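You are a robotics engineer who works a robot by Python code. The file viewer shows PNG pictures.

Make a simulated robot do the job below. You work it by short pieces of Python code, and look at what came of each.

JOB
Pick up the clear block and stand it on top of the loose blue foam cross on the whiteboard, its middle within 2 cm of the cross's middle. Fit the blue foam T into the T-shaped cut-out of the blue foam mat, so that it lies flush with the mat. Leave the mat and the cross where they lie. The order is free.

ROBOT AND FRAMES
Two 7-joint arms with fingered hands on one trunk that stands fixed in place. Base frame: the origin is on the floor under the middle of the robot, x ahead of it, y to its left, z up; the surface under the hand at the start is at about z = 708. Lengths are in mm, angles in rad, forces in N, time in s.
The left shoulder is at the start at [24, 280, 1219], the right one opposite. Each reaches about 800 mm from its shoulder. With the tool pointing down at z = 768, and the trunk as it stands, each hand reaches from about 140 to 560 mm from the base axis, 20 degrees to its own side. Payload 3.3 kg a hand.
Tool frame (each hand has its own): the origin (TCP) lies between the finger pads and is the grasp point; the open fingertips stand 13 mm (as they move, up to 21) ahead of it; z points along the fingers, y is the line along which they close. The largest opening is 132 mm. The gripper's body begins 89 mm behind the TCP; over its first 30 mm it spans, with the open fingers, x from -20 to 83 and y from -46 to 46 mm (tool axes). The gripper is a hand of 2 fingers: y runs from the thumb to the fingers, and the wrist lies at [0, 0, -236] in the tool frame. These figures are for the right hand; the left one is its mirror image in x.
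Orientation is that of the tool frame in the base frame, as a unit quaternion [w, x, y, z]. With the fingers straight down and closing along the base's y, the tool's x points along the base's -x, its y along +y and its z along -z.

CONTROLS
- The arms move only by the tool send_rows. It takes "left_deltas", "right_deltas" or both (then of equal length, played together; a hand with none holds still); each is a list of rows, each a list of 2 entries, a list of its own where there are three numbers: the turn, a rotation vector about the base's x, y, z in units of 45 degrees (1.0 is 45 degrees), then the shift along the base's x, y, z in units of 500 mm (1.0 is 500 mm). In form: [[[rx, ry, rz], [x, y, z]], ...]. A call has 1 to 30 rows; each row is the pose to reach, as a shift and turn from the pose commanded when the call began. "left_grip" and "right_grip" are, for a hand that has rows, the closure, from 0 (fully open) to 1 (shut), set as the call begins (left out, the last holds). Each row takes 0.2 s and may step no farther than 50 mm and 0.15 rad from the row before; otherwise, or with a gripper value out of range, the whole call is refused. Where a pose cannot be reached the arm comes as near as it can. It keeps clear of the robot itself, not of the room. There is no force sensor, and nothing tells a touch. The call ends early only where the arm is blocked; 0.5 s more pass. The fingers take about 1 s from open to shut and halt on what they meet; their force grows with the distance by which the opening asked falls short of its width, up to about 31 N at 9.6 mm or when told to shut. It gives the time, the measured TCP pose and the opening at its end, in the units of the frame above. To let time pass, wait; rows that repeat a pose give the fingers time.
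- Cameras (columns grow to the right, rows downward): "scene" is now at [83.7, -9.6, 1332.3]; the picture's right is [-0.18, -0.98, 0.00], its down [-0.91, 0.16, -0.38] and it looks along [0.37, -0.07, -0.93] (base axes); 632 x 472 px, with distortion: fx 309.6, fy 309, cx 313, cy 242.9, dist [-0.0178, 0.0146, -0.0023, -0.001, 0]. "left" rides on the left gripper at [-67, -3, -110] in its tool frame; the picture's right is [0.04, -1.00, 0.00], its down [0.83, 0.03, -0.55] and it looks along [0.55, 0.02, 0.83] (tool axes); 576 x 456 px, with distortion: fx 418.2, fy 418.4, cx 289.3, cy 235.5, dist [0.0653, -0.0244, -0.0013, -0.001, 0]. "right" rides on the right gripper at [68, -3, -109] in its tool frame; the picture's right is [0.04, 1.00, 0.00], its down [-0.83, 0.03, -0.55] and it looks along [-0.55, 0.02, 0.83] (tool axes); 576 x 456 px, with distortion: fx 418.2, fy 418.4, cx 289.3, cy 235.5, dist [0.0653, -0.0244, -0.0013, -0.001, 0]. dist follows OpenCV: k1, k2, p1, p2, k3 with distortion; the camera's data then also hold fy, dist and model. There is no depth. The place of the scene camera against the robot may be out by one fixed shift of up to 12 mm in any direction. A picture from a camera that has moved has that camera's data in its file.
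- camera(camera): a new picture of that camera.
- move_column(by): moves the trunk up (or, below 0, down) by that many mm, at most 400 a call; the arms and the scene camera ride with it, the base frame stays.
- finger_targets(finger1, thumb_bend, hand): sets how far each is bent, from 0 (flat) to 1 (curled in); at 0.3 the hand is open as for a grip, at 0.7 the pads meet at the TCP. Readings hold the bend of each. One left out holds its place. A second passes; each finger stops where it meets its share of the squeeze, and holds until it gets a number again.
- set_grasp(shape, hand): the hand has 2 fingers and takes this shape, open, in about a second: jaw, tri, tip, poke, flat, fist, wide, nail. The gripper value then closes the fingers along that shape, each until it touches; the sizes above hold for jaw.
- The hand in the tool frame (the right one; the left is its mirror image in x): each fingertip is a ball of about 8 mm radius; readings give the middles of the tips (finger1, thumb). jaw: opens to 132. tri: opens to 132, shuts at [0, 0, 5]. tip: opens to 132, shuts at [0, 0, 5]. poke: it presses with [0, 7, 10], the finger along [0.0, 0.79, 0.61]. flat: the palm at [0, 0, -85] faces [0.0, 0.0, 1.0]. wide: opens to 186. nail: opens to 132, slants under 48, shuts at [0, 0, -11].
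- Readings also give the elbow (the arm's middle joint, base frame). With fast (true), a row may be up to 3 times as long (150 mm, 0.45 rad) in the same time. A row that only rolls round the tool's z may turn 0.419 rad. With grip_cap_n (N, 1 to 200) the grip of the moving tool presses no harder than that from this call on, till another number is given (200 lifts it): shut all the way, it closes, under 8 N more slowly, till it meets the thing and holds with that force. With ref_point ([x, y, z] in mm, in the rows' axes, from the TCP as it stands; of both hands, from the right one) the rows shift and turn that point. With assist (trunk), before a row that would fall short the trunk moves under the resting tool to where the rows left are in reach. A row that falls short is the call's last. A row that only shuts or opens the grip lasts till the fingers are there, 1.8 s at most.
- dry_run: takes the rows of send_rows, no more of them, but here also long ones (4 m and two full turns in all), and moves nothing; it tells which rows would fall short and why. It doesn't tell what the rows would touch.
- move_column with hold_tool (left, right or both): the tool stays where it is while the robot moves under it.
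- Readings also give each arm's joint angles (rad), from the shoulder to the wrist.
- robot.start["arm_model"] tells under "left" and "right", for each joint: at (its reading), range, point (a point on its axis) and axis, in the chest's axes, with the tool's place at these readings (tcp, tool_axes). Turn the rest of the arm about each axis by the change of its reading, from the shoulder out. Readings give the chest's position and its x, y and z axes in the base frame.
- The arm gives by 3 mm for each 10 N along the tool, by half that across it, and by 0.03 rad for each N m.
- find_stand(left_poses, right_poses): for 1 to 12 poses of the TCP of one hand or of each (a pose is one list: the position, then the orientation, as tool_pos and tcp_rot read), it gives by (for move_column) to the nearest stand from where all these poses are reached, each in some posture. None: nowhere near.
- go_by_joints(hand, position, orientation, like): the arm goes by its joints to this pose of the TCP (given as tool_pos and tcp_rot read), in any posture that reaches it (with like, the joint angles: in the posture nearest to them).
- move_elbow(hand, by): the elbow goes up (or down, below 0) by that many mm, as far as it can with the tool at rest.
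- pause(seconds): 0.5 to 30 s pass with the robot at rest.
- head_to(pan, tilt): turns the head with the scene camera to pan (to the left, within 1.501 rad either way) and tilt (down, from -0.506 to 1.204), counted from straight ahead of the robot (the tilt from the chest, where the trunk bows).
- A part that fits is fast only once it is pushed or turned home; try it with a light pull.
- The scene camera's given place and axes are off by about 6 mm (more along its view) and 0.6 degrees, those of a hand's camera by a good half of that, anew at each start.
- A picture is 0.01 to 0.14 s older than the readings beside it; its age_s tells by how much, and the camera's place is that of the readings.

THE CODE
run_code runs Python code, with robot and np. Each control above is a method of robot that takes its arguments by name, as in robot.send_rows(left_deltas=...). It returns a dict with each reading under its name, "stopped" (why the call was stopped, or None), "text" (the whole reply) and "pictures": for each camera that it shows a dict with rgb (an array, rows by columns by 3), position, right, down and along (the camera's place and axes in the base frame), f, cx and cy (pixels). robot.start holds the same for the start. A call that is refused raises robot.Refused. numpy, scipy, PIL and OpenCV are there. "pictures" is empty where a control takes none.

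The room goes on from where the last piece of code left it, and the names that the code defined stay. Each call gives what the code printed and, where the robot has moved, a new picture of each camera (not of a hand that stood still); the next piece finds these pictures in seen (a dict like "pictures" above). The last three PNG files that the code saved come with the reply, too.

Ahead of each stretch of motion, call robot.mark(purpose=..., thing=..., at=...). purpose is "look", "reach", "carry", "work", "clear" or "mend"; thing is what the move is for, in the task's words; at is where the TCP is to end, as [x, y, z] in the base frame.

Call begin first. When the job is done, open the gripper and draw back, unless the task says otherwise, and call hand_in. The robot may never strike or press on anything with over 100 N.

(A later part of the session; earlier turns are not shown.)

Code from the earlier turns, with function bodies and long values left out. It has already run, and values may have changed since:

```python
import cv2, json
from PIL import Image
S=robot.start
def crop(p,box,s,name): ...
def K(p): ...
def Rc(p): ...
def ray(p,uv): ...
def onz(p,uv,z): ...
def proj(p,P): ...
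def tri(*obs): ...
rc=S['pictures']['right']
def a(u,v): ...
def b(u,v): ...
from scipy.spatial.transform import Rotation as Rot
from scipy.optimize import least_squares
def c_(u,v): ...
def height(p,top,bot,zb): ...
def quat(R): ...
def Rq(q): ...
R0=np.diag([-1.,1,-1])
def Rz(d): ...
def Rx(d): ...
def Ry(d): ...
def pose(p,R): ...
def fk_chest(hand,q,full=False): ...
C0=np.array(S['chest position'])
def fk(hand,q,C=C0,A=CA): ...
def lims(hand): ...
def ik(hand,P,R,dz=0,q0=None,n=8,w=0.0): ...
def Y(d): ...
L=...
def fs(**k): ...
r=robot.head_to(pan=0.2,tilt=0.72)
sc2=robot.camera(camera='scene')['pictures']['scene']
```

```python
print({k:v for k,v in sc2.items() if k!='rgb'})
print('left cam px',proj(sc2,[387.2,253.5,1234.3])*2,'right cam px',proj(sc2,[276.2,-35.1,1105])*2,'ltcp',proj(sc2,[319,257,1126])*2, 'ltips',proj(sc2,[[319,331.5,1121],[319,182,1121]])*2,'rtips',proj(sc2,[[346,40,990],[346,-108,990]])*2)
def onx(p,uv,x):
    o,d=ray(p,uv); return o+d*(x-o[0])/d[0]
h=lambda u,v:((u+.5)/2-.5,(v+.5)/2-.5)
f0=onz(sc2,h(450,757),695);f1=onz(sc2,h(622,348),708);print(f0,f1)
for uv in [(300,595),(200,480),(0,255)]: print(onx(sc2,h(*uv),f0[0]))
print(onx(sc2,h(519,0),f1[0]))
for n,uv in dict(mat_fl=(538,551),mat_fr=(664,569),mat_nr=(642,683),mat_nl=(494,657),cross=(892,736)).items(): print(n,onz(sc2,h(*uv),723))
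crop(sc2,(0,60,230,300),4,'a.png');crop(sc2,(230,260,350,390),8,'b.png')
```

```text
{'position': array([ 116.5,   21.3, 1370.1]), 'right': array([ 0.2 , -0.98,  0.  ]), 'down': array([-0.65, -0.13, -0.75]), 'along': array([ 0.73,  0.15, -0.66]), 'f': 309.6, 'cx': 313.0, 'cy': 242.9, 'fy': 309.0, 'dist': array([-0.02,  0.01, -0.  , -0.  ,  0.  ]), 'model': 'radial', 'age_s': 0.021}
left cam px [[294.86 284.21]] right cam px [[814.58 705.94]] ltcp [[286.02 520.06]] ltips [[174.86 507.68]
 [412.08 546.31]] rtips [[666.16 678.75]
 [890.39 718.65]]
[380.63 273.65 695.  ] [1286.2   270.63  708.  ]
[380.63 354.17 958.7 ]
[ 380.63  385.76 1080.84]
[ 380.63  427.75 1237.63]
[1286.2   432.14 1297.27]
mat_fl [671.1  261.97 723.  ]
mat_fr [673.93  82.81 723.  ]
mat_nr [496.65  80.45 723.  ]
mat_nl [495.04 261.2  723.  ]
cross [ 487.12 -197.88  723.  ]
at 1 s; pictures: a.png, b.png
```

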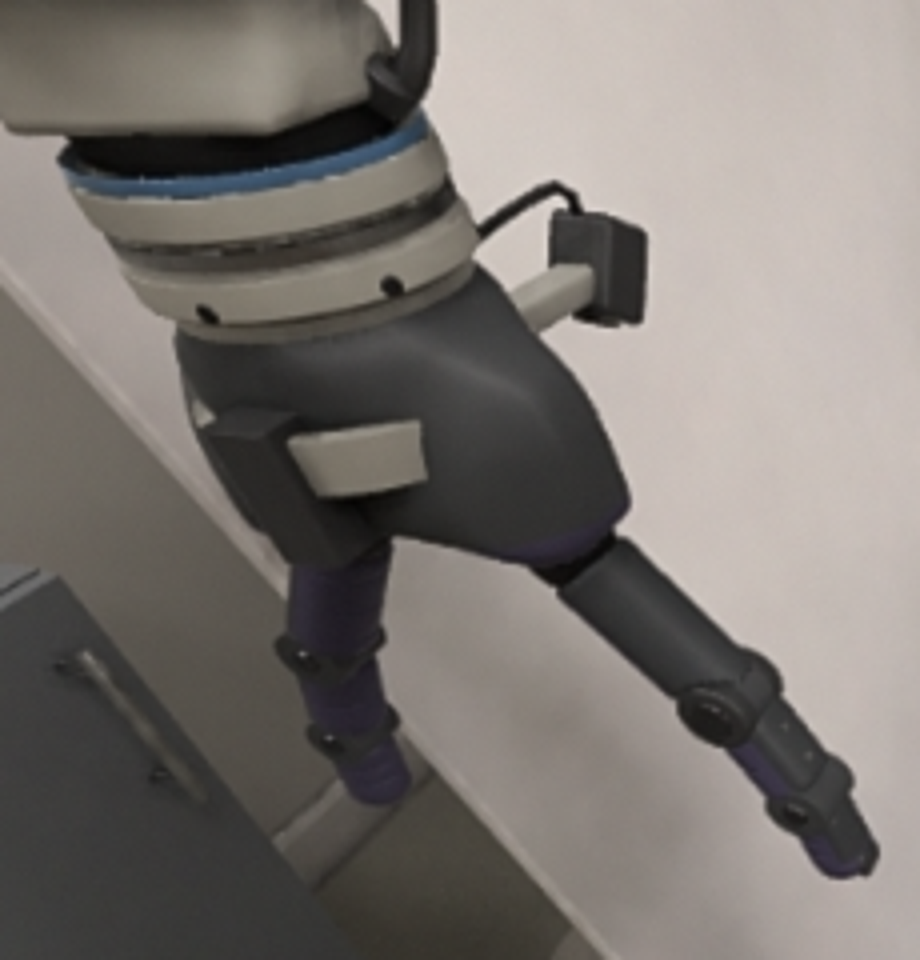

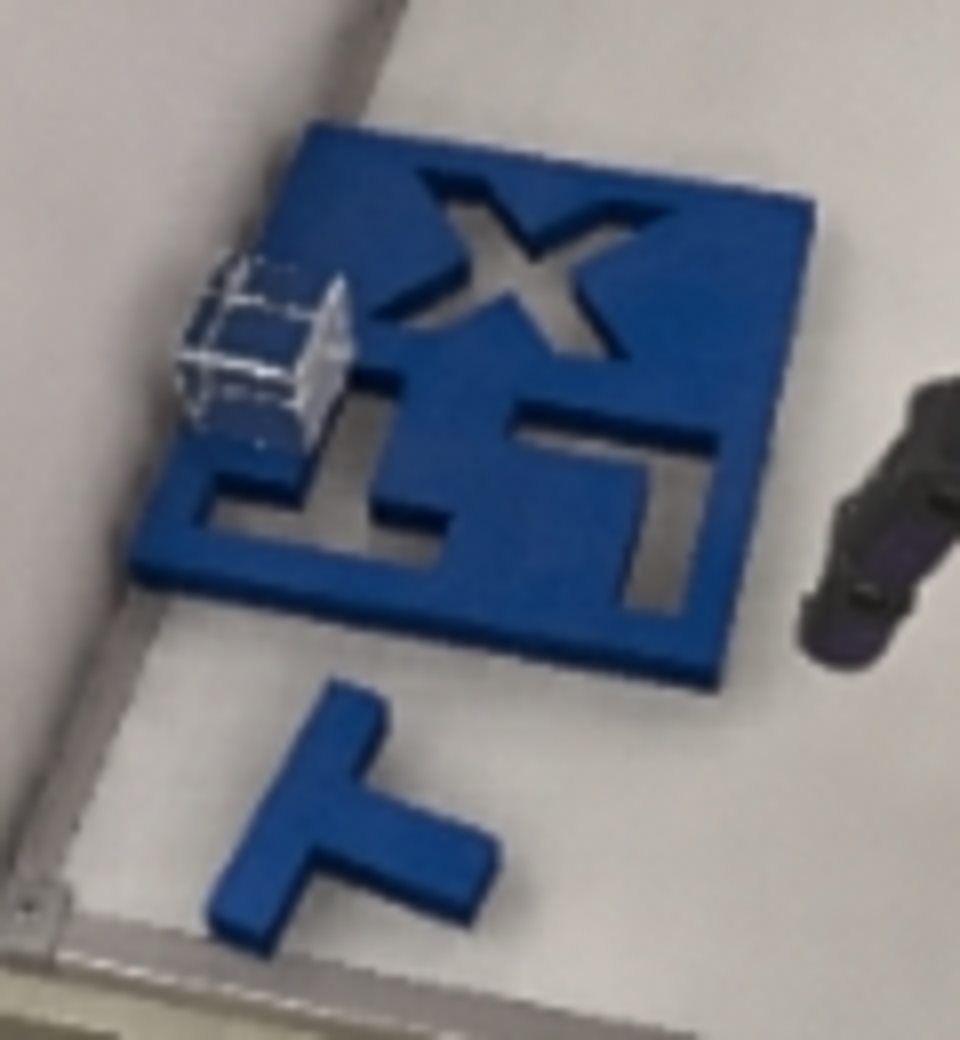

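```python
from scipy.interpolate import CubicSpline, PchipInterpolator
CMD={hd:(np.array(r[hd+'_tool_pos'],float),Rq(r[hd+'_tcp_rot'])) for hd in('left','right')}
CMD['left']=(CMD['left'][0],R0.copy());CMD['right']=(CMD['right'][0],R0.copy())
def ease(n,acc=0.25):
    t=(np.arange(n)+.5)/n
    v=np.minimum(1,np.minimum(t,1-t)/acc) if acc>0 else np.ones(n)
    s=np.cumsum(v);return s/s[-1]
def path(hand,wps,n,acc=0.25,knots=None):
    """wps: list of (P, rotvec from the commanded pose or matrix)"""
    P0,Rr=CMD[hand]
    Ps=[np.zeros(3)]+[np.array(p,float)-P0 for p,_ in wps]
    Vs=[np.zeros(3)]+[(Rot.from_matrix(R@Rr.T).as_rotvec() if np.shape(R)==(3,3) else np.array(R,float)) for _,R in wps]
    Ps=np.array(Ps);Vs=np.array(Vs)
    if knots is None:
        d=np.maximum(np.linalg.norm(np.diff(Ps,axis=0),axis=1)/50,np.linalg.norm(np.diff(Vs,axis=0),axis=1)/.15)+1e-6
        knots=np.r_[0,np.cumsum(d)]/d.sum()
    s=ease(n,acc)
    return PchipInterpolator(knots,Ps)(s),PchipInterpolator(knots,Vs)(s)
def rows(pv): return [[[float(x) for x in v/(np.pi/4)],[float(x) for x in p/500]] for p,v in zip(*pv)]
def steps(pv):
    p,v=pv;p=np.vstack([np.zeros(3),p]);v=np.vstack([np.zeros(3),v]);R=Rot.from_rotvec(v)
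    return np.linalg.norm(np.diff(p,axis=0),axis=1).max().round(1),(R[1:]*R[:-1].inv()).magnitude().max().round(3)
def show(r,hands=('left','right')):
    print('t',r['time'],'stopped',r['stopped'])
    for hd in hands:
        P,R=CMD[hd]
        print(hd,r[hd+'_tool_pos'],'err',np.array(r[hd+'_tool_pos'])-P,'rot err deg',np.degrees(Rot.from_matrix(Rq(r[hd+'_tcp_rot'])@R.T).as_rotvec()),'w',r[hd+'_gripper_width'],'\n   elbow',r[hd+'_elbow'],'q',r[hd+'_joint angles'],'tips',r[hd+'_fingertips'])
def send(dry=False,**kw):
    arg={};hs=[]
    for k,v in kw.items():
        if k in('left','right'): arg[k+'_deltas']=rows(v);hs.append(k)
        else: arg[k]=v
    if dry:
        print([steps(kw[k]) for k in hs]);rr=robot.dry_run(**{k:v for k,v in arg.items() if k.endswith('deltas')});print(rr['text']);return rr
    rr=robot.send_rows(**arg)
    for k in hs:
        p,v=kw[k];CMD[k]=(CMD[k][0]+p[-1],Rot.from_rotvec(v[-1]).as_matrix()@CMD[k][1])
    show(rr,hs)
    if rr['stopped']: print(rr['text'])
    return rr
RW=Rz(45)@Ry(-20)@R0
pl=path('left',[((515,195,1115),[0,0,np.radians(240)])],30,acc=0.06)
pr=path('right',[((385,-170,1140),RW)],30)
_=send(dry=True,left=pl,right=pr)
```

```text
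[(np.float64(7.3), np.float64(0.148)), (np.float64(9.0), np.float64(0.038))]
left hand would fall short: row 27, 28, 29, 30 (row 27: joint 3 at its end (1 is at the shoulder); short by 8.0 mm and 0.122 rad; the last pose is in reach with the trunk moved by 100.0 mm; with assist the robot looks for a place from which the rows are in reach)
left fingertips at the last pose, as now bent (base frame): [[578.0, 157.0, 1110.0], [449.0, 231.0, 1110.0]]
right fingertips at the last pose, as now bent (base frame): [[332.0, -117.0, 1137.0], [436.0, -222.0, 1137.0]]
at 1 s; pictures: scene
```

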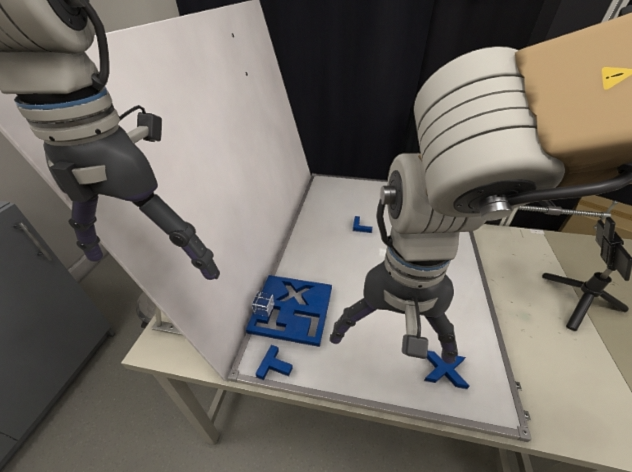

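```python
def drypath(hand,keys,D):
    P0,Rr=CMD[hand];rs=[]
    for p,v in keys:
        v=Rot.from_matrix(v@Rr.T).as_rotvec() if np.shape(v)==(3,3) else np.array([0,0,np.radians(v)])
        rs.append([[float(x) for x in v/(np.pi/4)],[float(x) for x in (np.array(p)+[0,0,D]-P0)/500]])
    return robot.dry_run(**{hand+'_deltas':rs})['text'].split('\n')[0]
for D in (170,200,230,260):
    keys=[((380,235,1110-D),90),((440,215,1090-D),180),((495,195,835),250),((545,255,790),270),((545,255,745),270),((540,245,790),270),((480,130,790),250),((425,45,730),225),((425,45,790),225),((412,180,790),170),((412,180,730),170),((412,180,770),170),((527,224,770),270),((527,224,730),270)]
    print(D,drypath('left',keys,D))
    print(D,drypath('right',[((385,-170,860),RW),((405,20,800),RW),((425,45,730),RW),((425,45,780),RW),((473,-184,790),Rz(10)@Ry(-20)@R0),((473,-184,745),Rz(10)@Ry(-20)@R0)],D))
```

```text
170 every row is in reach
170 every row is in reach
200 left hand would fall short: row 4 (row 4: joint 3 at its end (1 is at the shoulder); short by 12.0 mm and 0.035 rad; another posture of the arm reaches the last pose; with assist the robot looks for a place from which the rows are in reach)
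200 every row is in reach
230 left hand would fall short: row 4, 5, 6 (row 4: joint 3 at its end (1 is at the shoulder); short by 30.0 mm and 0.105 rad; another posture of the arm reaches the last pose; with assist the robot looks for a place from which the rows are in reach)
230 every row is in reach
260 left hand would fall short: row 4, 5, 6, 9 (row 4: joint 3 at its end (1 is at the shoulder); short by 51.0 mm and 0.192 rad; another posture of the arm reaches the last pose; with assist the robot looks for a place from which the rows are in reach)
260 every row is in reach
at 1 s; pictures: scene
```

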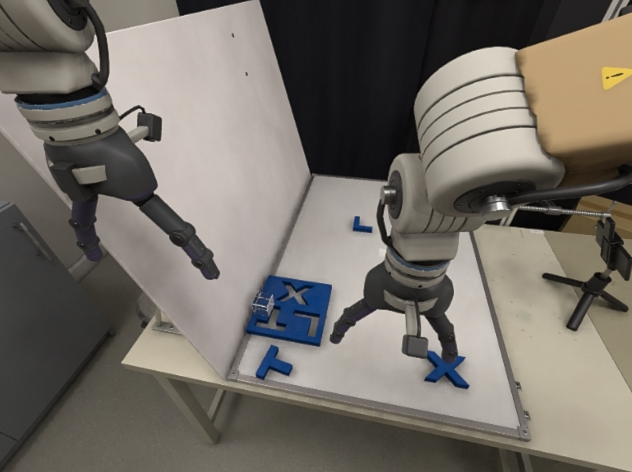

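```python
def drypath2(hand,keys,D):
    P0,Rr=CMD[hand];rs=[]
    for p,R in keys:
        v=Rot.from_matrix(R@Rr.T).as_rotvec()
        rs.append([[float(x) for x in v/(np.pi/4)],[float(x) for x in (np.array(p)+[0,0,D]-P0)/500]])
    return robot.dry_run(**{hand+'_deltas':rs})['text'].split('\n')[0][:130]
for D in (140,160,180,200):
  for x,lean in((555,0),(555,6),(570,6)):
    RB=Ry(-lean)@Y(270)
    keys=[((380,235,1110-D),Y(90)),((440,215,1090-D),Y(180)),((495,195,835),Y(250)),((x,255,790),RB),((x,255,745),RB),((540,245,790),RB)]
    print(D,x,lean,drypath2('left',keys,D))
```

```text
140 555 0 left hand would fall short: row 3, 4, 5, 6 (row 3: joint 3, 7 at its end (1 is at the shoulder); short by 20.0 mm and 0.75 rad; an
140 555 6 left hand would fall short: row 3, 4, 5, 6 (row 3: joint 3, 7 at its end (1 is at the shoulder); short by 20.0 mm and 0.75 rad; an
140 570 6 left hand would fall short: row 3, 4, 5, 6 (row 3: joint 3, 7 at its end (1 is at the shoulder); short by 20.0 mm and 0.75 rad; an
160 555 0 left hand would fall short: row 3, 4, 5, 6 (row 3: joint 3, 7 at its end (1 is at the shoulder); short by 17.0 mm and 0.75 rad; an
160 555 6 left hand would fall short: row 3, 4, 5, 6 (row 3: joint 3, 7 at its end (1 is at the shoulder); short by 17.0 mm and 0.75 rad; an
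160 570 6 left hand would fall short: row 3, 4, 5, 6 (row 3: joint 3, 7 at its end (1 is at the shoulder); short by 17.0 mm and 0.75 rad; an
180 555 0 left hand would fall short: row 3, 4, 5, 6 (row 3: joint 3, 7 at its end (1 is at the shoulder); short by 15.0 mm and 0.768 rad; a
180 555 6 left hand would fall short: row 3, 4, 5, 6 (row 3: joint 3, 7 at its end (1 is at the shoulder); short by 15.0 mm and 0.768 rad; a
180 570 6 left hand would fall short: row 3, 4, 5, 6 (row 3: joint 3, 7 at its end (1 is at the shoulder); short by 15.0 mm and 0.768 rad; a
200 555 0 left hand would fall short: row 3, 4, 5, 6 (row 3: joint 3, 7 at its end (1 is at the shoulder); short by 13.0 mm and 0.803 rad; a
200 555 6 left hand would fall short: row 3, 4, 5, 6 (row 3: joint 3, 7 at its end (1 is at the shoulder); short by 13.0 mm and 0.803 rad; a
200 570 6 left hand would fall short: row 3, 4, 5, 6 (row 3: joint 3, 7 at its end (1 is at the shoulder); short by 13.0 mm and 0.803 rad; a
at 1 s; pictures: scene
```

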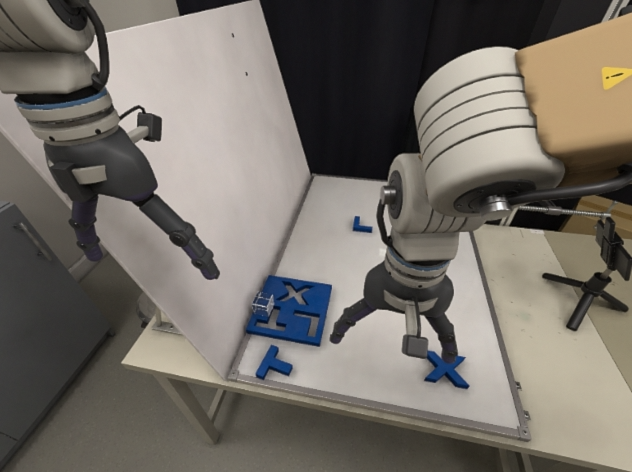

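```python
def nearv(v,ref):
    a_=np.linalg.norm(v)
    if a_<1e-9: return v
    c=[v,v/a_*(a_-2*np.pi)];return min(c,key=lambda x:np.linalg.norm(x-ref))
def drypath2(hand,keys,D):
    P0,Rr=CMD[hand];rs=[];ref=np.zeros(3)
    for p,R in keys:
        v=nearv(Rot.from_matrix(R@Rr.T).as_rotvec(),ref);ref=v
        rs.append([[float(x) for x in v/(np.pi/4)],[float(x) for x in (np.array(p)+[0,0,D]-P0)/500]])
    return robot.dry_run(**{hand+'_deltas':rs})['text'].split('\n')[0][:130]
for D in (140,160,180,200):
  for x,lean in((555,0),(555,6),(570,6)):
    RB=Ry(-lean)@Y(270)
    keys=[((380,235,1110-D),Y(90)),((440,215,1090-D),Y(170)),((495,195,835),Y(250)),((x,255,790),RB),((x,255,745),RB),((540,245,790),RB)]
    print(D,x,lean,drypath2('left',keys,D))
```

```text
140 555 0 left hand would fall short: row 4, 5 (row 4: joint 3 at its end (1 is at the shoulder); short by 18.0 mm and 0.052 rad; another po
140 555 6 every row is in reach
140 570 6 every row is in reach
160 555 0 left hand would fall short: row 4, 5 (row 4: joint 3 at its end (1 is at the shoulder); short by 20.0 mm and 0.07 rad; another pos
160 555 6 every row is in reach
160 570 6 every row is in reach
180 555 0 left hand would fall short: row 4, 5 (row 4: joint 3 at its end (1 is at the shoulder); short by 24.0 mm and 0.07 rad; another pos
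180 555 6 every row is in reach
180 570 6 every row is in reach
200 555 0 left hand would fall short: row 4, 5 (row 4: joint 3 at its end (1 is at the shoulder); short by 31.0 mm and 0.105 rad; another po
200 555 6 every row is in reach
200 570 6 every row is in reach
at 1 s; pictures: scene
```

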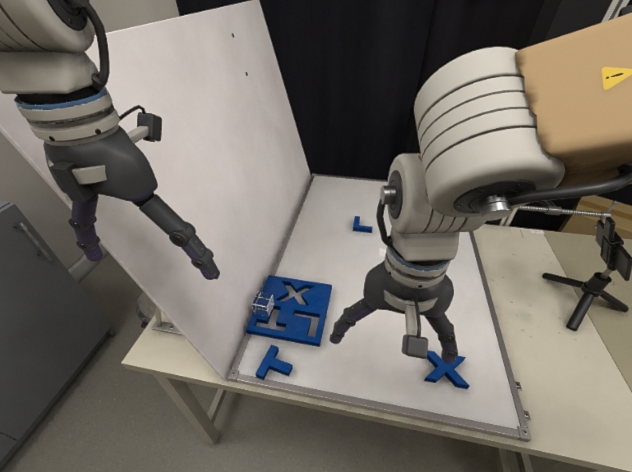

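```python
pl=path('left',[((500,195,1010),[0,0,np.radians(240)])],30,acc=0.06)
pr=path('right',[((385,-170,1035),RW)],30)
rr=send(dry=True,left=pl,right=pr)
if rr['text'].startswith('every row'):
    robot.mark(purpose='reach',thing='clear block',at=[500,195,840])
    r=send(left=pl,right=pr,left_grip=0.35,right_grip=0.35)
    print(r['chest position'],r['chest axes'])
```

```text
[(np.float64(7.9), np.float64(0.148)), (np.float64(6.5), np.float64(0.038))]
every row is in reach
left fingertips at the last pose, as now bent (base frame): [[563.0, 157.0, 1005.0], [434.0, 231.0, 1005.0]]
right fingertips at the last pose, as now bent (base frame): [[332.0, -117.0, 1032.0], [436.0, -222.0, 1032.0]]
t 8.4 stopped None
left [498.5, 194.3, 1009.5] err [-1.5 -0.7 -0.5] rot err deg [ 0.26  0.02 -0.1 ] w 82.7 
   elbow [296.6, 279.2, 1326.8] q [2.026, 0.079, -2.192, 1.011, -1.311, 0.665, 1.929] tips [[-0.2, 49.7, 5.3], [-0.3, -50.9, 5.1]]
right [382.9, -169.9, 1036.2] err [-2.1  0.1  1.2] rot err deg [-0.1  -0.09 -0.28] w 83.0 
   elbow [216.1, -415.7, 1391.9] q [2.388, 0.562, -2.175, 2.19, -0.829, 0.204, 0.838] tips [[-0.3, 51.1, 4.2], [-0.3, -51.1, 4.2]]
[8.4, -0.1, 1219.1] [[0.9997, 0.0, -0.0238], [0.0, 1.0, 0.0004], [0.0238, -0.0004, 0.9997]]
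at 8 s; pictures: scene, right, left
```

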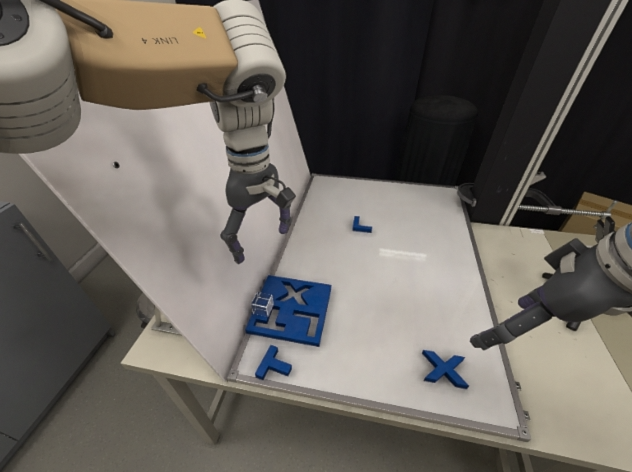

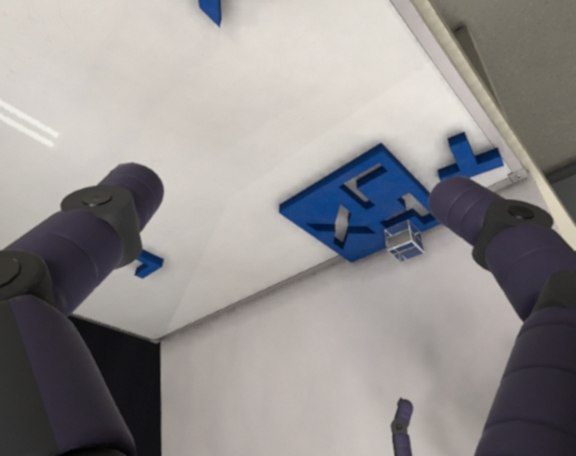

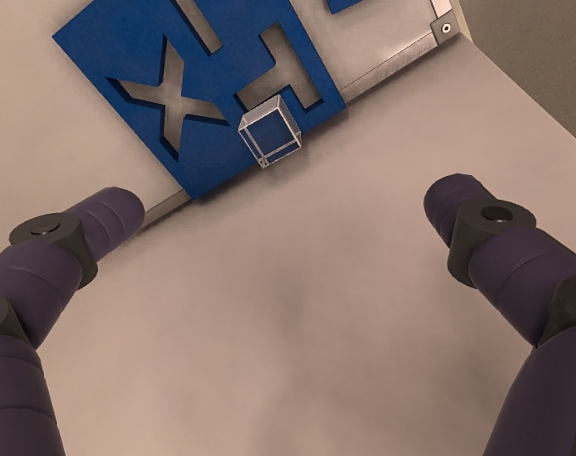

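```python
P1=dict(seen);R1=r
robot.mark(purpose='reach',thing='clear block',at=[500,195,840])
r=robot.move_column(by=-170)
print(r['text'])
```

```text
time: 11.1
left_tool_pos: [499.2, 193.9, 839.9]
left_tcp_rot: [-0.001, 0.866, 0.499, 0.001]
left_gripper_width: 82.7
left_shape: jaw
left_bend: [0.44, 0.45]
left_fingertips: [[-0.2, 49.7, 5.3], [-0.3, -50.9, 5.1]]
left_joint angles: [2.044, 0.152, -1.97, 1.065, -1.466, 0.487, 1.908]
left_elbow: [308.5, 298.3, 1147.6]
right_tool_pos: [382.7, -170.8, 867.4]
right_tcp_rot: [0.162, -0.375, 0.91, 0.066]
right_gripper_width: 83.0
right_shape: jaw
right_bend: [0.44, 0.45]
right_fingertips: [[-0.3, 51.1, 4.2], [-0.3, -51.1, 4.2]]
right_joint angles: [1.983, 0.674, -1.468, 2.227, -1.408, 0.129, 0.831]
right_elbow: [269.7, -438.7, 1129.5]
trunk travel left (down, up): [-330.0, 431.0]
chest position: [23.2, -0.4, 1048.9]
chest axes: [[0.9957, 0.0001, -0.0922], [0.0, 1.0, 0.0005], [0.0922, -0.0005, 0.9957]]
head pan, tilt: [0.202, 0.723]
at 11 s; pictures: scene, right, left
```

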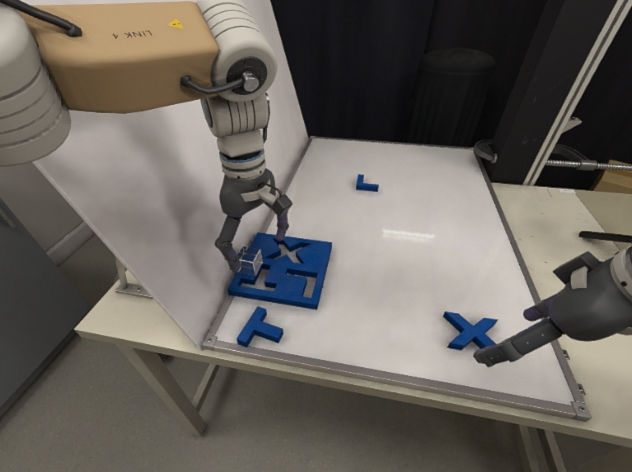

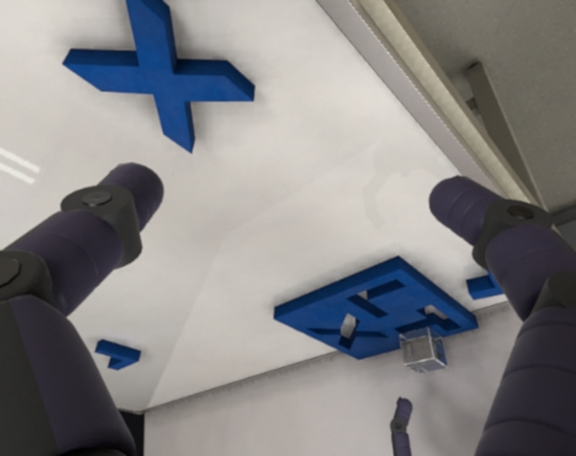

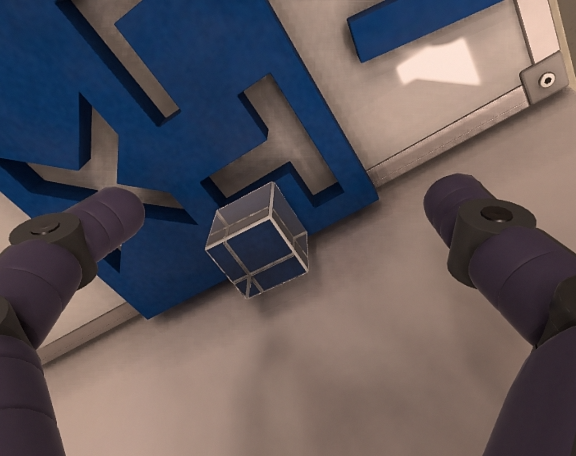

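```python
P2=dict(seen);R2=r
for hd in('left','right'): CMD[hd]=(CMD[hd][0]+[0,0,-170],CMD[hd][1])
show(r)
def gam(p,g=0.6):
    q=dict(p);q['rgb']=(255*(p['rgb']/255.)**g).astype(np.uint8);return q
def cropg(p,box,s,name,g=0.7,pts=None,polys=None):
    im=np.array(Image.fromarray(gam(p,g)['rgb']).crop(box).resize(((box[2]-box[0])*s,(box[3]-box[1])*s),Image.BICUBIC))
    def T(uv): return ((np.array(uv)-box[:2]+.5)*s-.5)
    for poly in polys or []:
        cv2.polylines(im,[np.round(T(poly)*16).astype(np.int32)],True,(255,255,0),1,cv2.LINE_AA,4)
    for q in pts if pts is not None else []:
        cv2.circle(im,tuple(np.round(T(q)).astype(int).tolist()),3,(255,0,0),-1)
    Image.fromarray(im).save(name)
    return lambda u,v:(box[0]+(u+.5)/s-.5,box[1]+(v+.5)/s-.5)
A=cropg(P2['left'],(180,60,400,310),5,'a.png')
B=cropg(P1['left'],(220,10,360,180),7,'b.png')
```

```text
t 11.1 stopped None
left [499.2, 193.9, 839.9] err [-0.8 -1.1 -0.1] rot err deg [ 0.16 -0.04 -0.1 ] w 82.7 
   elbow [308.5, 298.3, 1147.6] q [2.044, 0.152, -1.97, 1.065, -1.466, 0.487, 1.908] tips [[-0.2, 49.7, 5.3], [-0.3, -50.9, 5.1]]
right [382.7, -170.8, 867.4] err [-2.3 -0.8  2.4] rot err deg [ 0.05 -0.17 -0.22] w 83.0 
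   elbow [269.7, -438.7, 1129.5] q [1.983, 0.674, -1.468, 2.227, -1.408, 0.129, 0.831] tips [[-0.3, 51.1, 4.2], [-0.3, -51.1, 4.2]]
at 11 s; pictures: a.png, b.png
```

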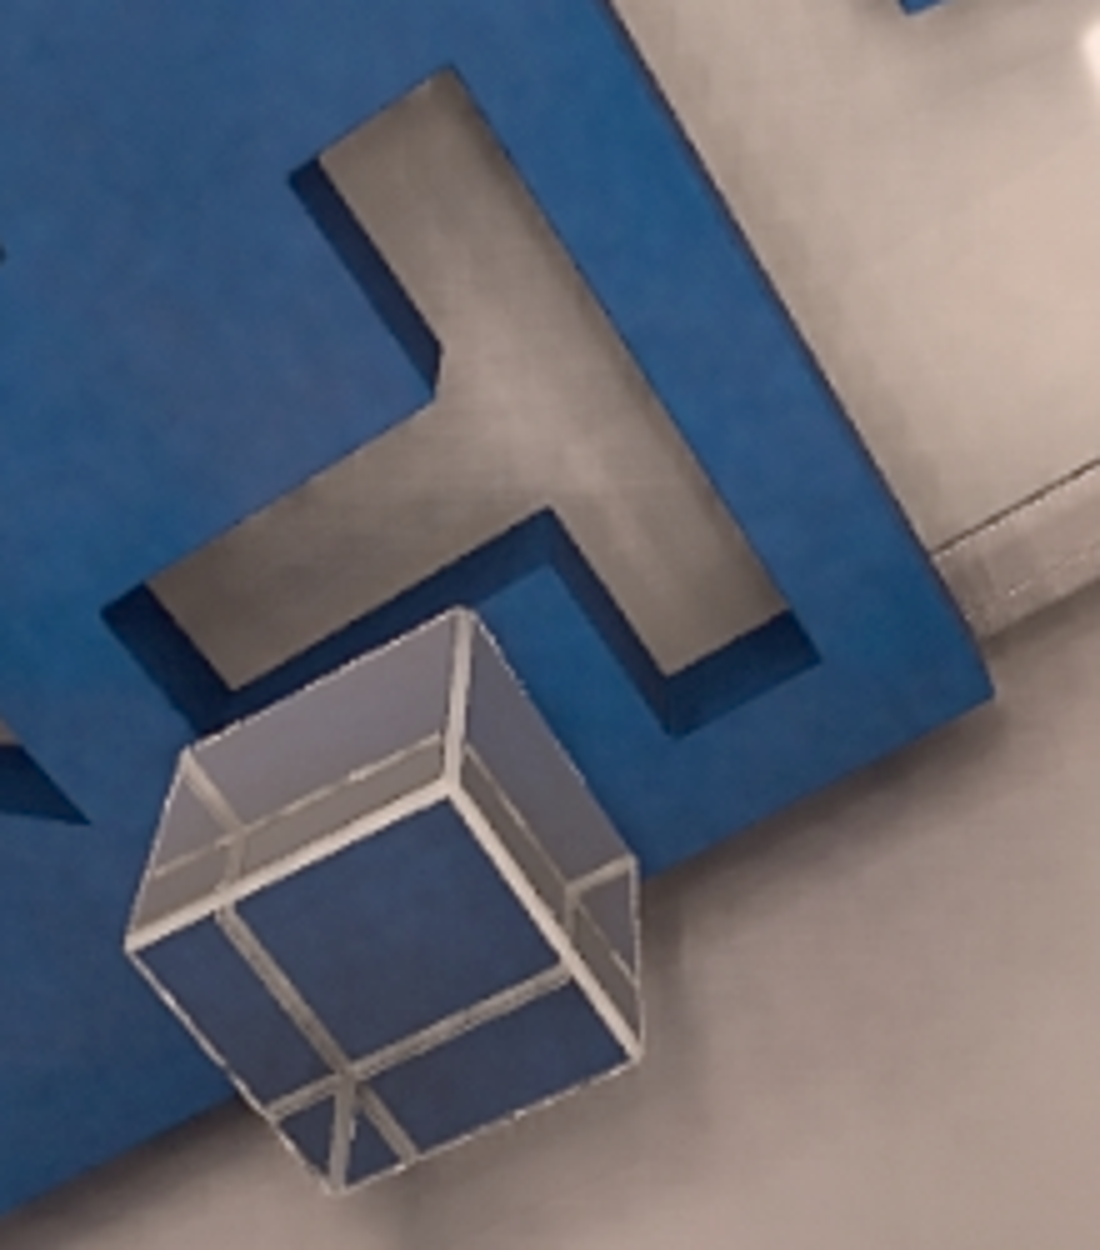

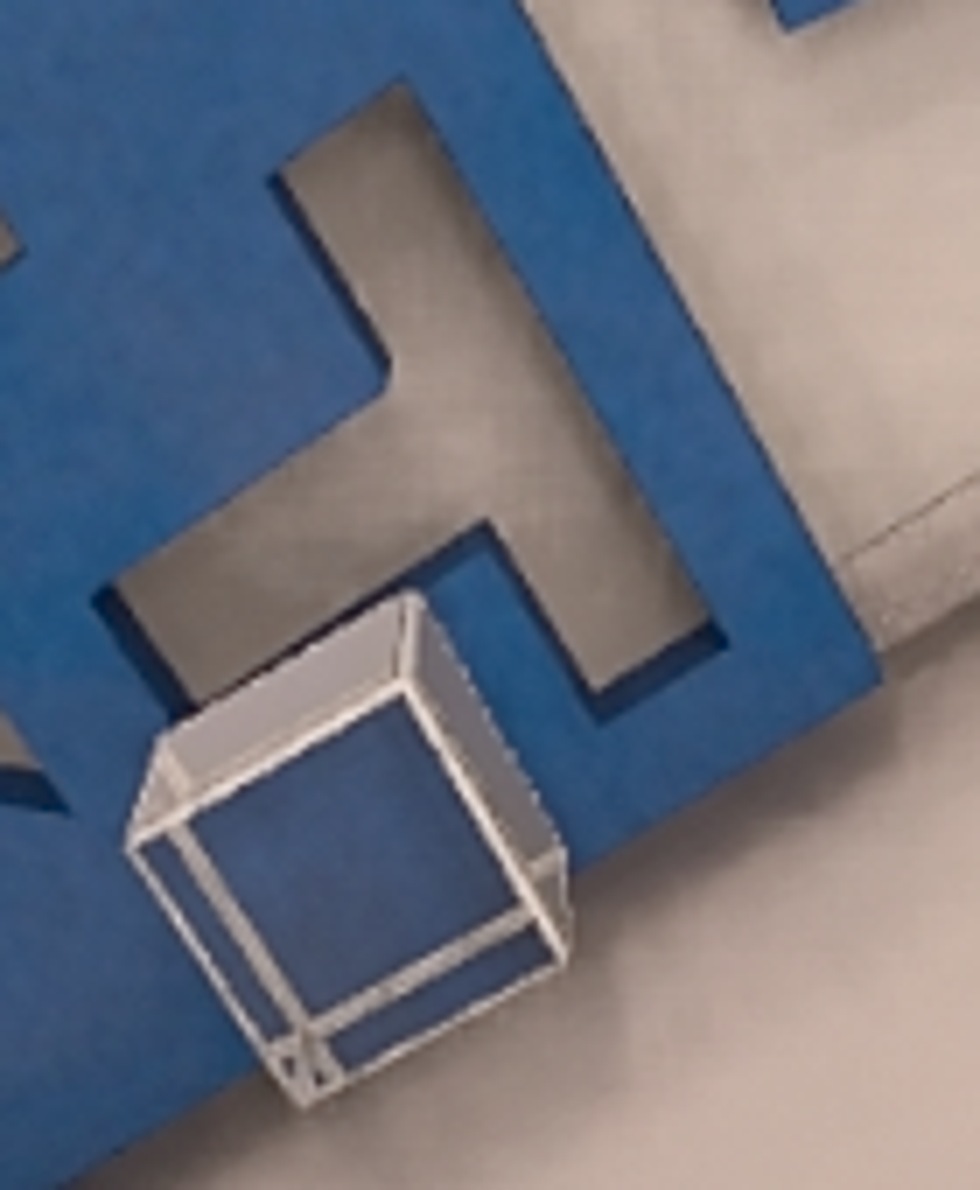

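```python
l1,l2=P1['left'],P2['left']
F={'c_barR_near':(A(451,63),B(401,76)),'c_barR_far':(A(288,178),B(265,178)),'c_inR':(A(434,401),B(386,390)),'c_stemR':(A(99,611),B(90,600)),'c_inL':(A(549,565),B(486,548)),'c_barL_far':(A(674,741),B(601,724)),'c_barL_near':(A(822,661),B(731,644)),'mat_nl':(A(994,697),B(882,684)),
'b_top_nr':(A(452,785),B(405,681)),'b_top_fr':(A(127,946),B(127,846)),'b_top_fl':(A(336,1195),B(303,1108)),'b_top_nl':(A(642,1054),B(568,961)),'b_bot_nr':(A(464,607),B(415,592)),'b_bot_fr':(A(188,750),B(165,735)),'b_bot_nl':(A(636,856),B(566,848))}
for k,(u2,u1) in F.items(): print(k,tri((l2,u2),(l1,u1)),onz(l2,u2,763 if 'top' in k else 723))
A2=cropg(P2['right'],(260,240,500,390),5,'a.png')
B2=cropg(P1['right'],(270,120,520,280),5,'b.png')
C2=cropg(P2['right'],(50,0,270,170),5,'c.png')
```

```text
c_barR_near (array([496. , 173.5, 732.2]), [np.float64(0.3), np.float64(0.3)]) [497.68 174.85 723.  ]
c_barR_far (array([514.9, 173.1, 737.5]), [np.float64(0.4), np.float64(0.4)]) [518.76 175.15 723.  ]
c_inR (array([516.1, 200.4, 735.2]), [np.float64(0.4), np.float64(0.4)]) [519.44 203.68 723.  ]
c_stemR (array([561.7, 200.6, 736.3]), [np.float64(0.6), np.float64(0.6)]) [568.22 203.96 723.  ]
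c_inL (array([515.4, 222.4, 737. ]), [np.float64(0.4), np.float64(0.4)]) [519.26 227.69 723.  ]
c_barL_far (array([514.6, 248.6, 738.3]), [np.float64(0.6), np.float64(0.6)]) [518.9  256.39 723.  ]
c_barL_near (array([495.3, 249.5, 736.5]), [np.float64(0.5), np.float64(0.5)]) [497.93 256.39 723.  ]
mat_nl (array([481.2, 265. , 735.2]), [np.float64(0.2), np.float64(0.2)]) [482.43 272.18 723.  ]
b_top_nr (array([525.7, 221. , 777.1]), [np.float64(0.3), np.float64(0.3)]) [531.21 227.58 763.  ]
b_top_fr (array([564.8, 219.6, 776.4]), [np.float64(0.4), np.float64(0.4)]) [572.92 225.66 763.  ]
b_top_fl (array([566.4, 258.8, 776.5]), [np.float64(0.6), np.float64(0.6)]) [574.89 267.8  763.  ]
b_top_nl (array([528. , 260.9, 774.9]), [np.float64(0.4), np.float64(0.4)]) [532.86 269.02 763.  ]
b_bot_nr (array([526.2, 221.9, 736.6]), [np.float64(0.7), np.float64(0.7)]) [530.85 226.87 723.  ]
b_bot_fr (array([563. , 219.1, 739.3]), [np.float64(0.6), np.float64(0.6)]) [571.12 224.89 723.  ]
b_bot_nl (array([527.1, 260.7, 737. ]), [np.float64(0.4), np.float64(0.4)]) [531.79 268.58 723.  ]
at 11 s; pictures: a.png, b.png, c.png
```

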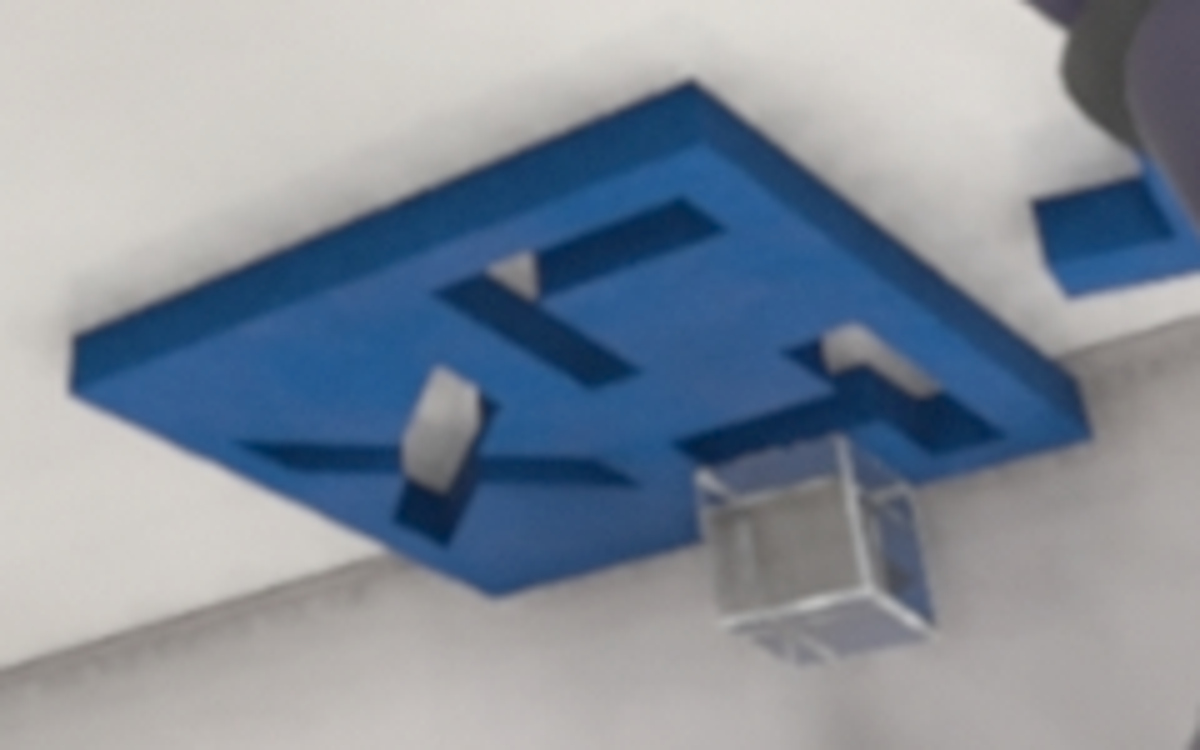

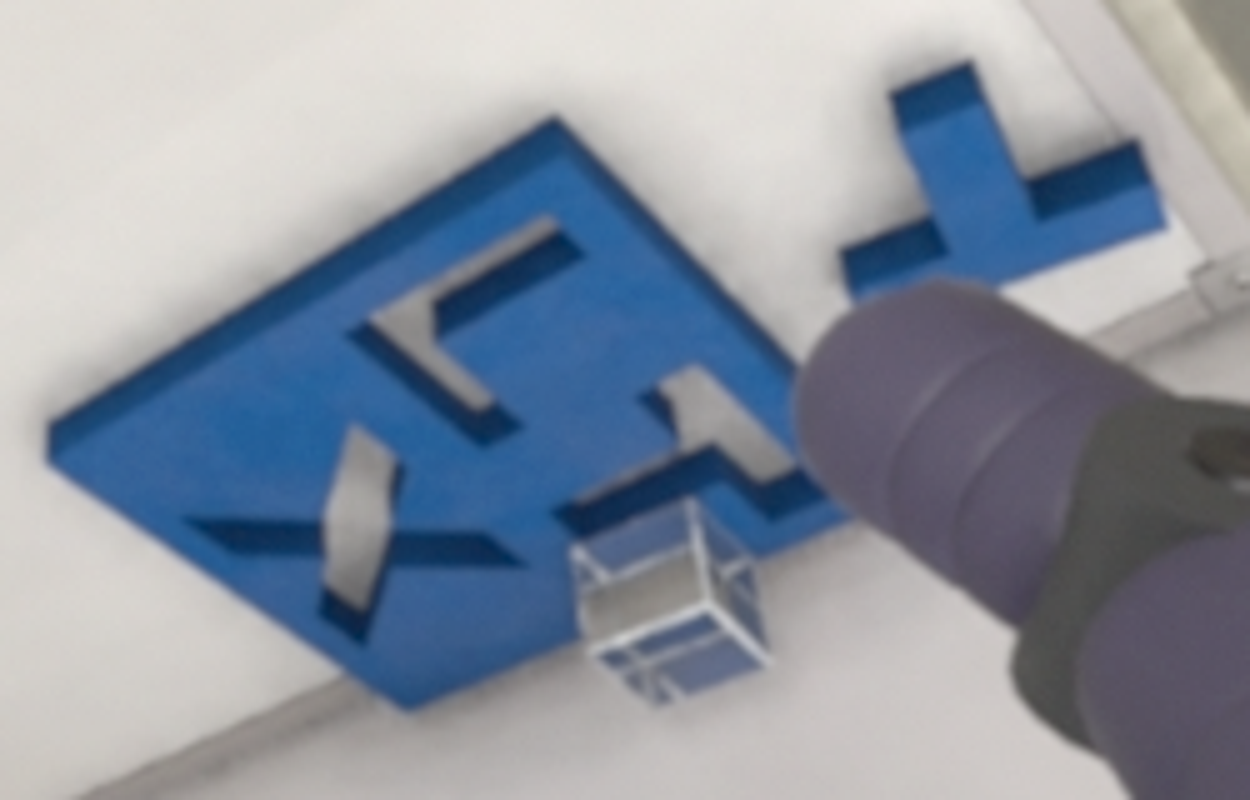

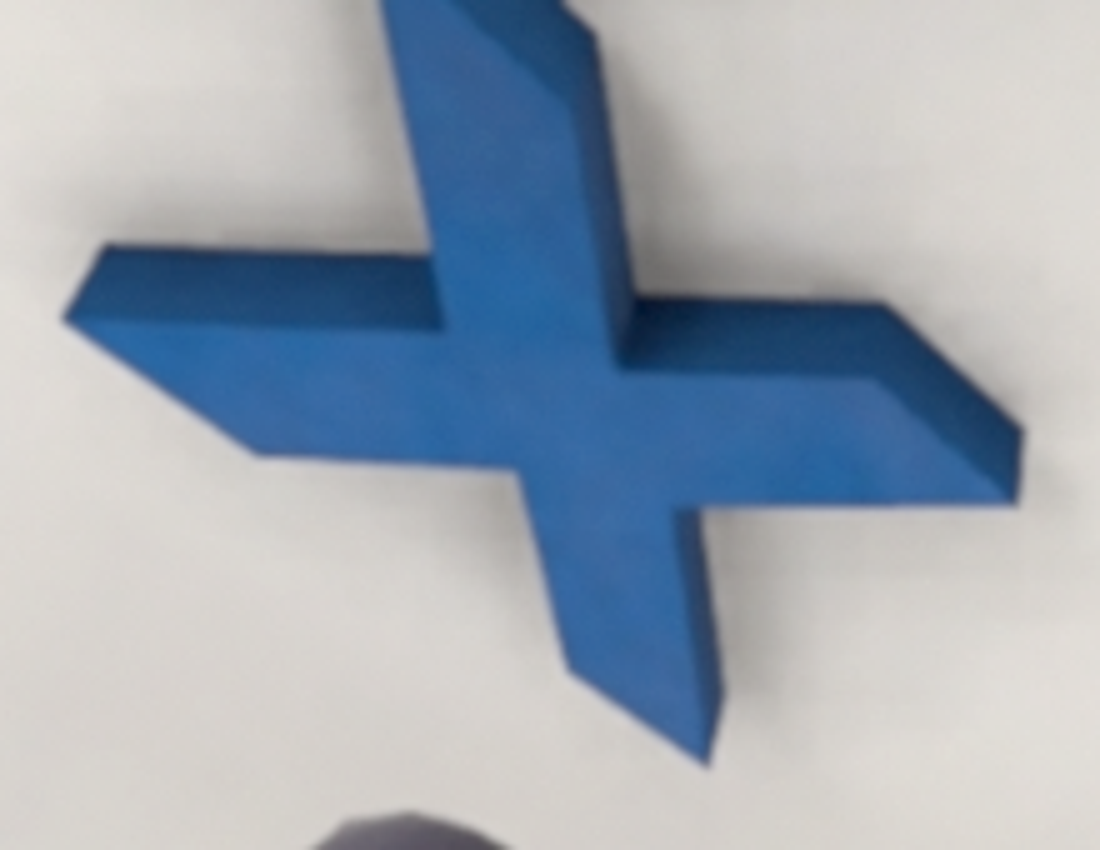

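```python
OBS=[] # (camera name, picture, point name, uv)
for k,(u2,u1) in F.items():
    if k!='b_bot_fr': OBS+= [('left',l2,k,u2),('left',l1,k,u1)]
for k,uv in dict(mat_fr=b(83,968),mat_nr=b(188,470),c_barR_far=b(503,596),c_barR_near=b(522,535),c_stemR=b(553,739),t_stem_far=b(461,238),t_in_near=b(693,192),t_bar_near_l=b(836,97),t_bar_far_l=b(657,391),t_bar_far_r=b(590,379),x_far=c_(455,435),x_left=c_(543,380),x_near=c_(436,317),x_right=c_(345,372)).items(): OBS.append(('right',rc,k,uv))
for k,uv in dict(mat_fr=(48,460),mat_fl=(410,712),c_barR_far=(637,397),c_barR_near=(695,365),c_stemR=(551,514),c_barL_far=(772,520),b_top_nr=(706,603),b_top_fr=(588,652),b_top_nl=(772,664),b_top_fl=(660,707),t_bar_near_l=(1168,228),t_in_near=(1040,222),t_stem_far=(900,135)).items(): OBS.append(('right',P1['right'],k,B2(*uv)))
for k,uv in dict(mat_fr=(71,390),mat_nr=(705,143),mat_nl=(1092,437),mat_fl=(494,598),c_barR_far=(781,352),c_stemR=(672,444),c_barL_far=(935,453),c_barL_near=(1006,436),b_top_nr=(866,590),b_top_fr=(723,626),b_top_nl=(936,634),t_bar_far_l=(1070,297)).items(): OBS.append(('right',P2['right'],k,A2(*uv)))
for k,uv in dict(x_right=(444,331),x_near=(617,370),x_left=(675,508),x_far=(519,472)).items(): OBS.append(('right',P2['right'],k,C2(*uv)))
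OBS+= [('left',l2,'t_bar_far_l',(362,62)),('left',l1,'t_bar_far_l',B(788,33)),('left',l2,'mat_fl',(146,319.5)),('left',l1,'mat_fl',(192,199.5)),('left',l1,'mat_fr',(51,37))]
def corr(p,e):
    q=dict(p);R=Rc(p);Rn=R@Rot.from_rotvec(np.radians(e[3:6])).as_matrix()
    q['position']=np.array(p['position'])+R@e[:3];q['right'],q['down'],q['along']=Rn.T;return q
def bundle(OBS,extra=None,verbose=True):
    names=sorted({o[2] for o in OBS});pics=[]
    for o in OBS:
        if not any(o[1] is p for p in pics): pics.append(o[1])
    pi=[[i for i,p in enumerate(pics) if p is o[1]][0] for o in OBS]
    cn=[[o[0] for o in OBS if o[1] is p][0] for p in pics]
    X0=[]
    for n in names:
        o=[o for o in OBS if o[2]==n][0];X0.append(onz(o[1],o[3],776 if 'b_top' in n else 736)[:2])
    N=len(names);M=len(pics)
    def un(x):
        E={'left':x[:6],'right':x[6:12]};zm,hb=x[12:14];XY=x[14:14+2*N].reshape(N,2);e2=x[14+2*N:].reshape(M,6)
        return E,zm,hb,{n:np.r_[XY[i],zm+(hb if 'b_top' in n else 0)] for i,n in enumerate(names)},e2
    def f(x):
        E,zm,hb,Pn,e2=un(x);res=[]
        for i,p in enumerate(pics):
            q=corr(p,E[cn[i]]+e2[i]);oo=[o for o,j in zip(OBS,pi) if j==i]
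            res.append(((proj(q,[Pn[o[2]] for o in oo])-np.array([o[3] for o in oo]))/0.5).ravel())
        res+= [E[k]/[2.5,2.5,3,.25,.25,.25] for k in E]+[(e2/[.4,.4,.4,.08,.08,.08]).ravel()]
        if extra: res.append(extra(E))
        return np.concatenate(res)
    s=least_squares(f,np.r_[np.zeros(12),736,40,np.ravel(X0),np.zeros(6*M)],loss='soft_l1')
    E,zm,hb,Pn,e2=un(s.x);cov=np.linalg.inv(s.jac.T@s.jac)
    if verbose:
        print('rms',np.sqrt(np.mean(s.fun**2)),'zm',zm,'+-',np.sqrt(cov[12,12]),'hb',hb);print(E)
        for n in names: print(n,Pn[n])
    return E,zm,hb,Pn
E,zm,hb,Pn=bundle(OBS)
A3=cropg(l2,(40,150,180,280),7,'a.png');B3=cropg(l2,(400,150,540,280),7,'b.png')
```

```text
rms 0.740830076141585 zm 734.0216288859592 +- 3.45826822764877 hb 39.64734372287459
{'left': array([0.75, 0.24, 5.87, 0.18, 0.03, 0.01]), 'right': array([-0.46,  8.09, -0.42, -0.16, -0.47, -0.31])}
b_bot_nl [527.2  262.33 734.02]
b_bot_nr [526.31 223.7  734.02]
b_top_fl [565.84 260.16 773.67]
b_top_fr [564.27 221.54 773.67]
b_top_nl [527.63 261.33 773.67]
b_top_nr [526.06 223.1  773.67]
c_barL_far [515.05 250.86 734.02]
c_barL_near [495.8  251.01 734.02]
c_barR_far [515.14 175.65 734.02]
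c_barR_near [495.9  175.19 734.02]
c_inL [515.61 224.34 734.02]
c_inR [515.87 202.12 734.02]
c_stemR [561.12 202.76 734.02]
mat_fl [659.16 265.22 734.02]
mat_fr [657.9   88.76 734.02]
mat_nl [481.49 265.72 734.02]
mat_nr [480.89  87.02 734.02]
t_bar_far_l [456.26 195.01 734.02]
t_bar_far_r [452.86 177.62 734.02]
t_bar_near_l [385.   207.3  734.02]
t_in_near [406.72 184.87 734.02]
t_stem_far [418.98 136.63 734.02]
x_far [ 488.29 -186.15  734.02]
x_left [ 477.99 -170.43  734.02]
x_near [ 467.36 -185.97  734.02]
x_right [ 478.07 -202.05  734.02]
at 11 s; pictures: a.png, b.png
```

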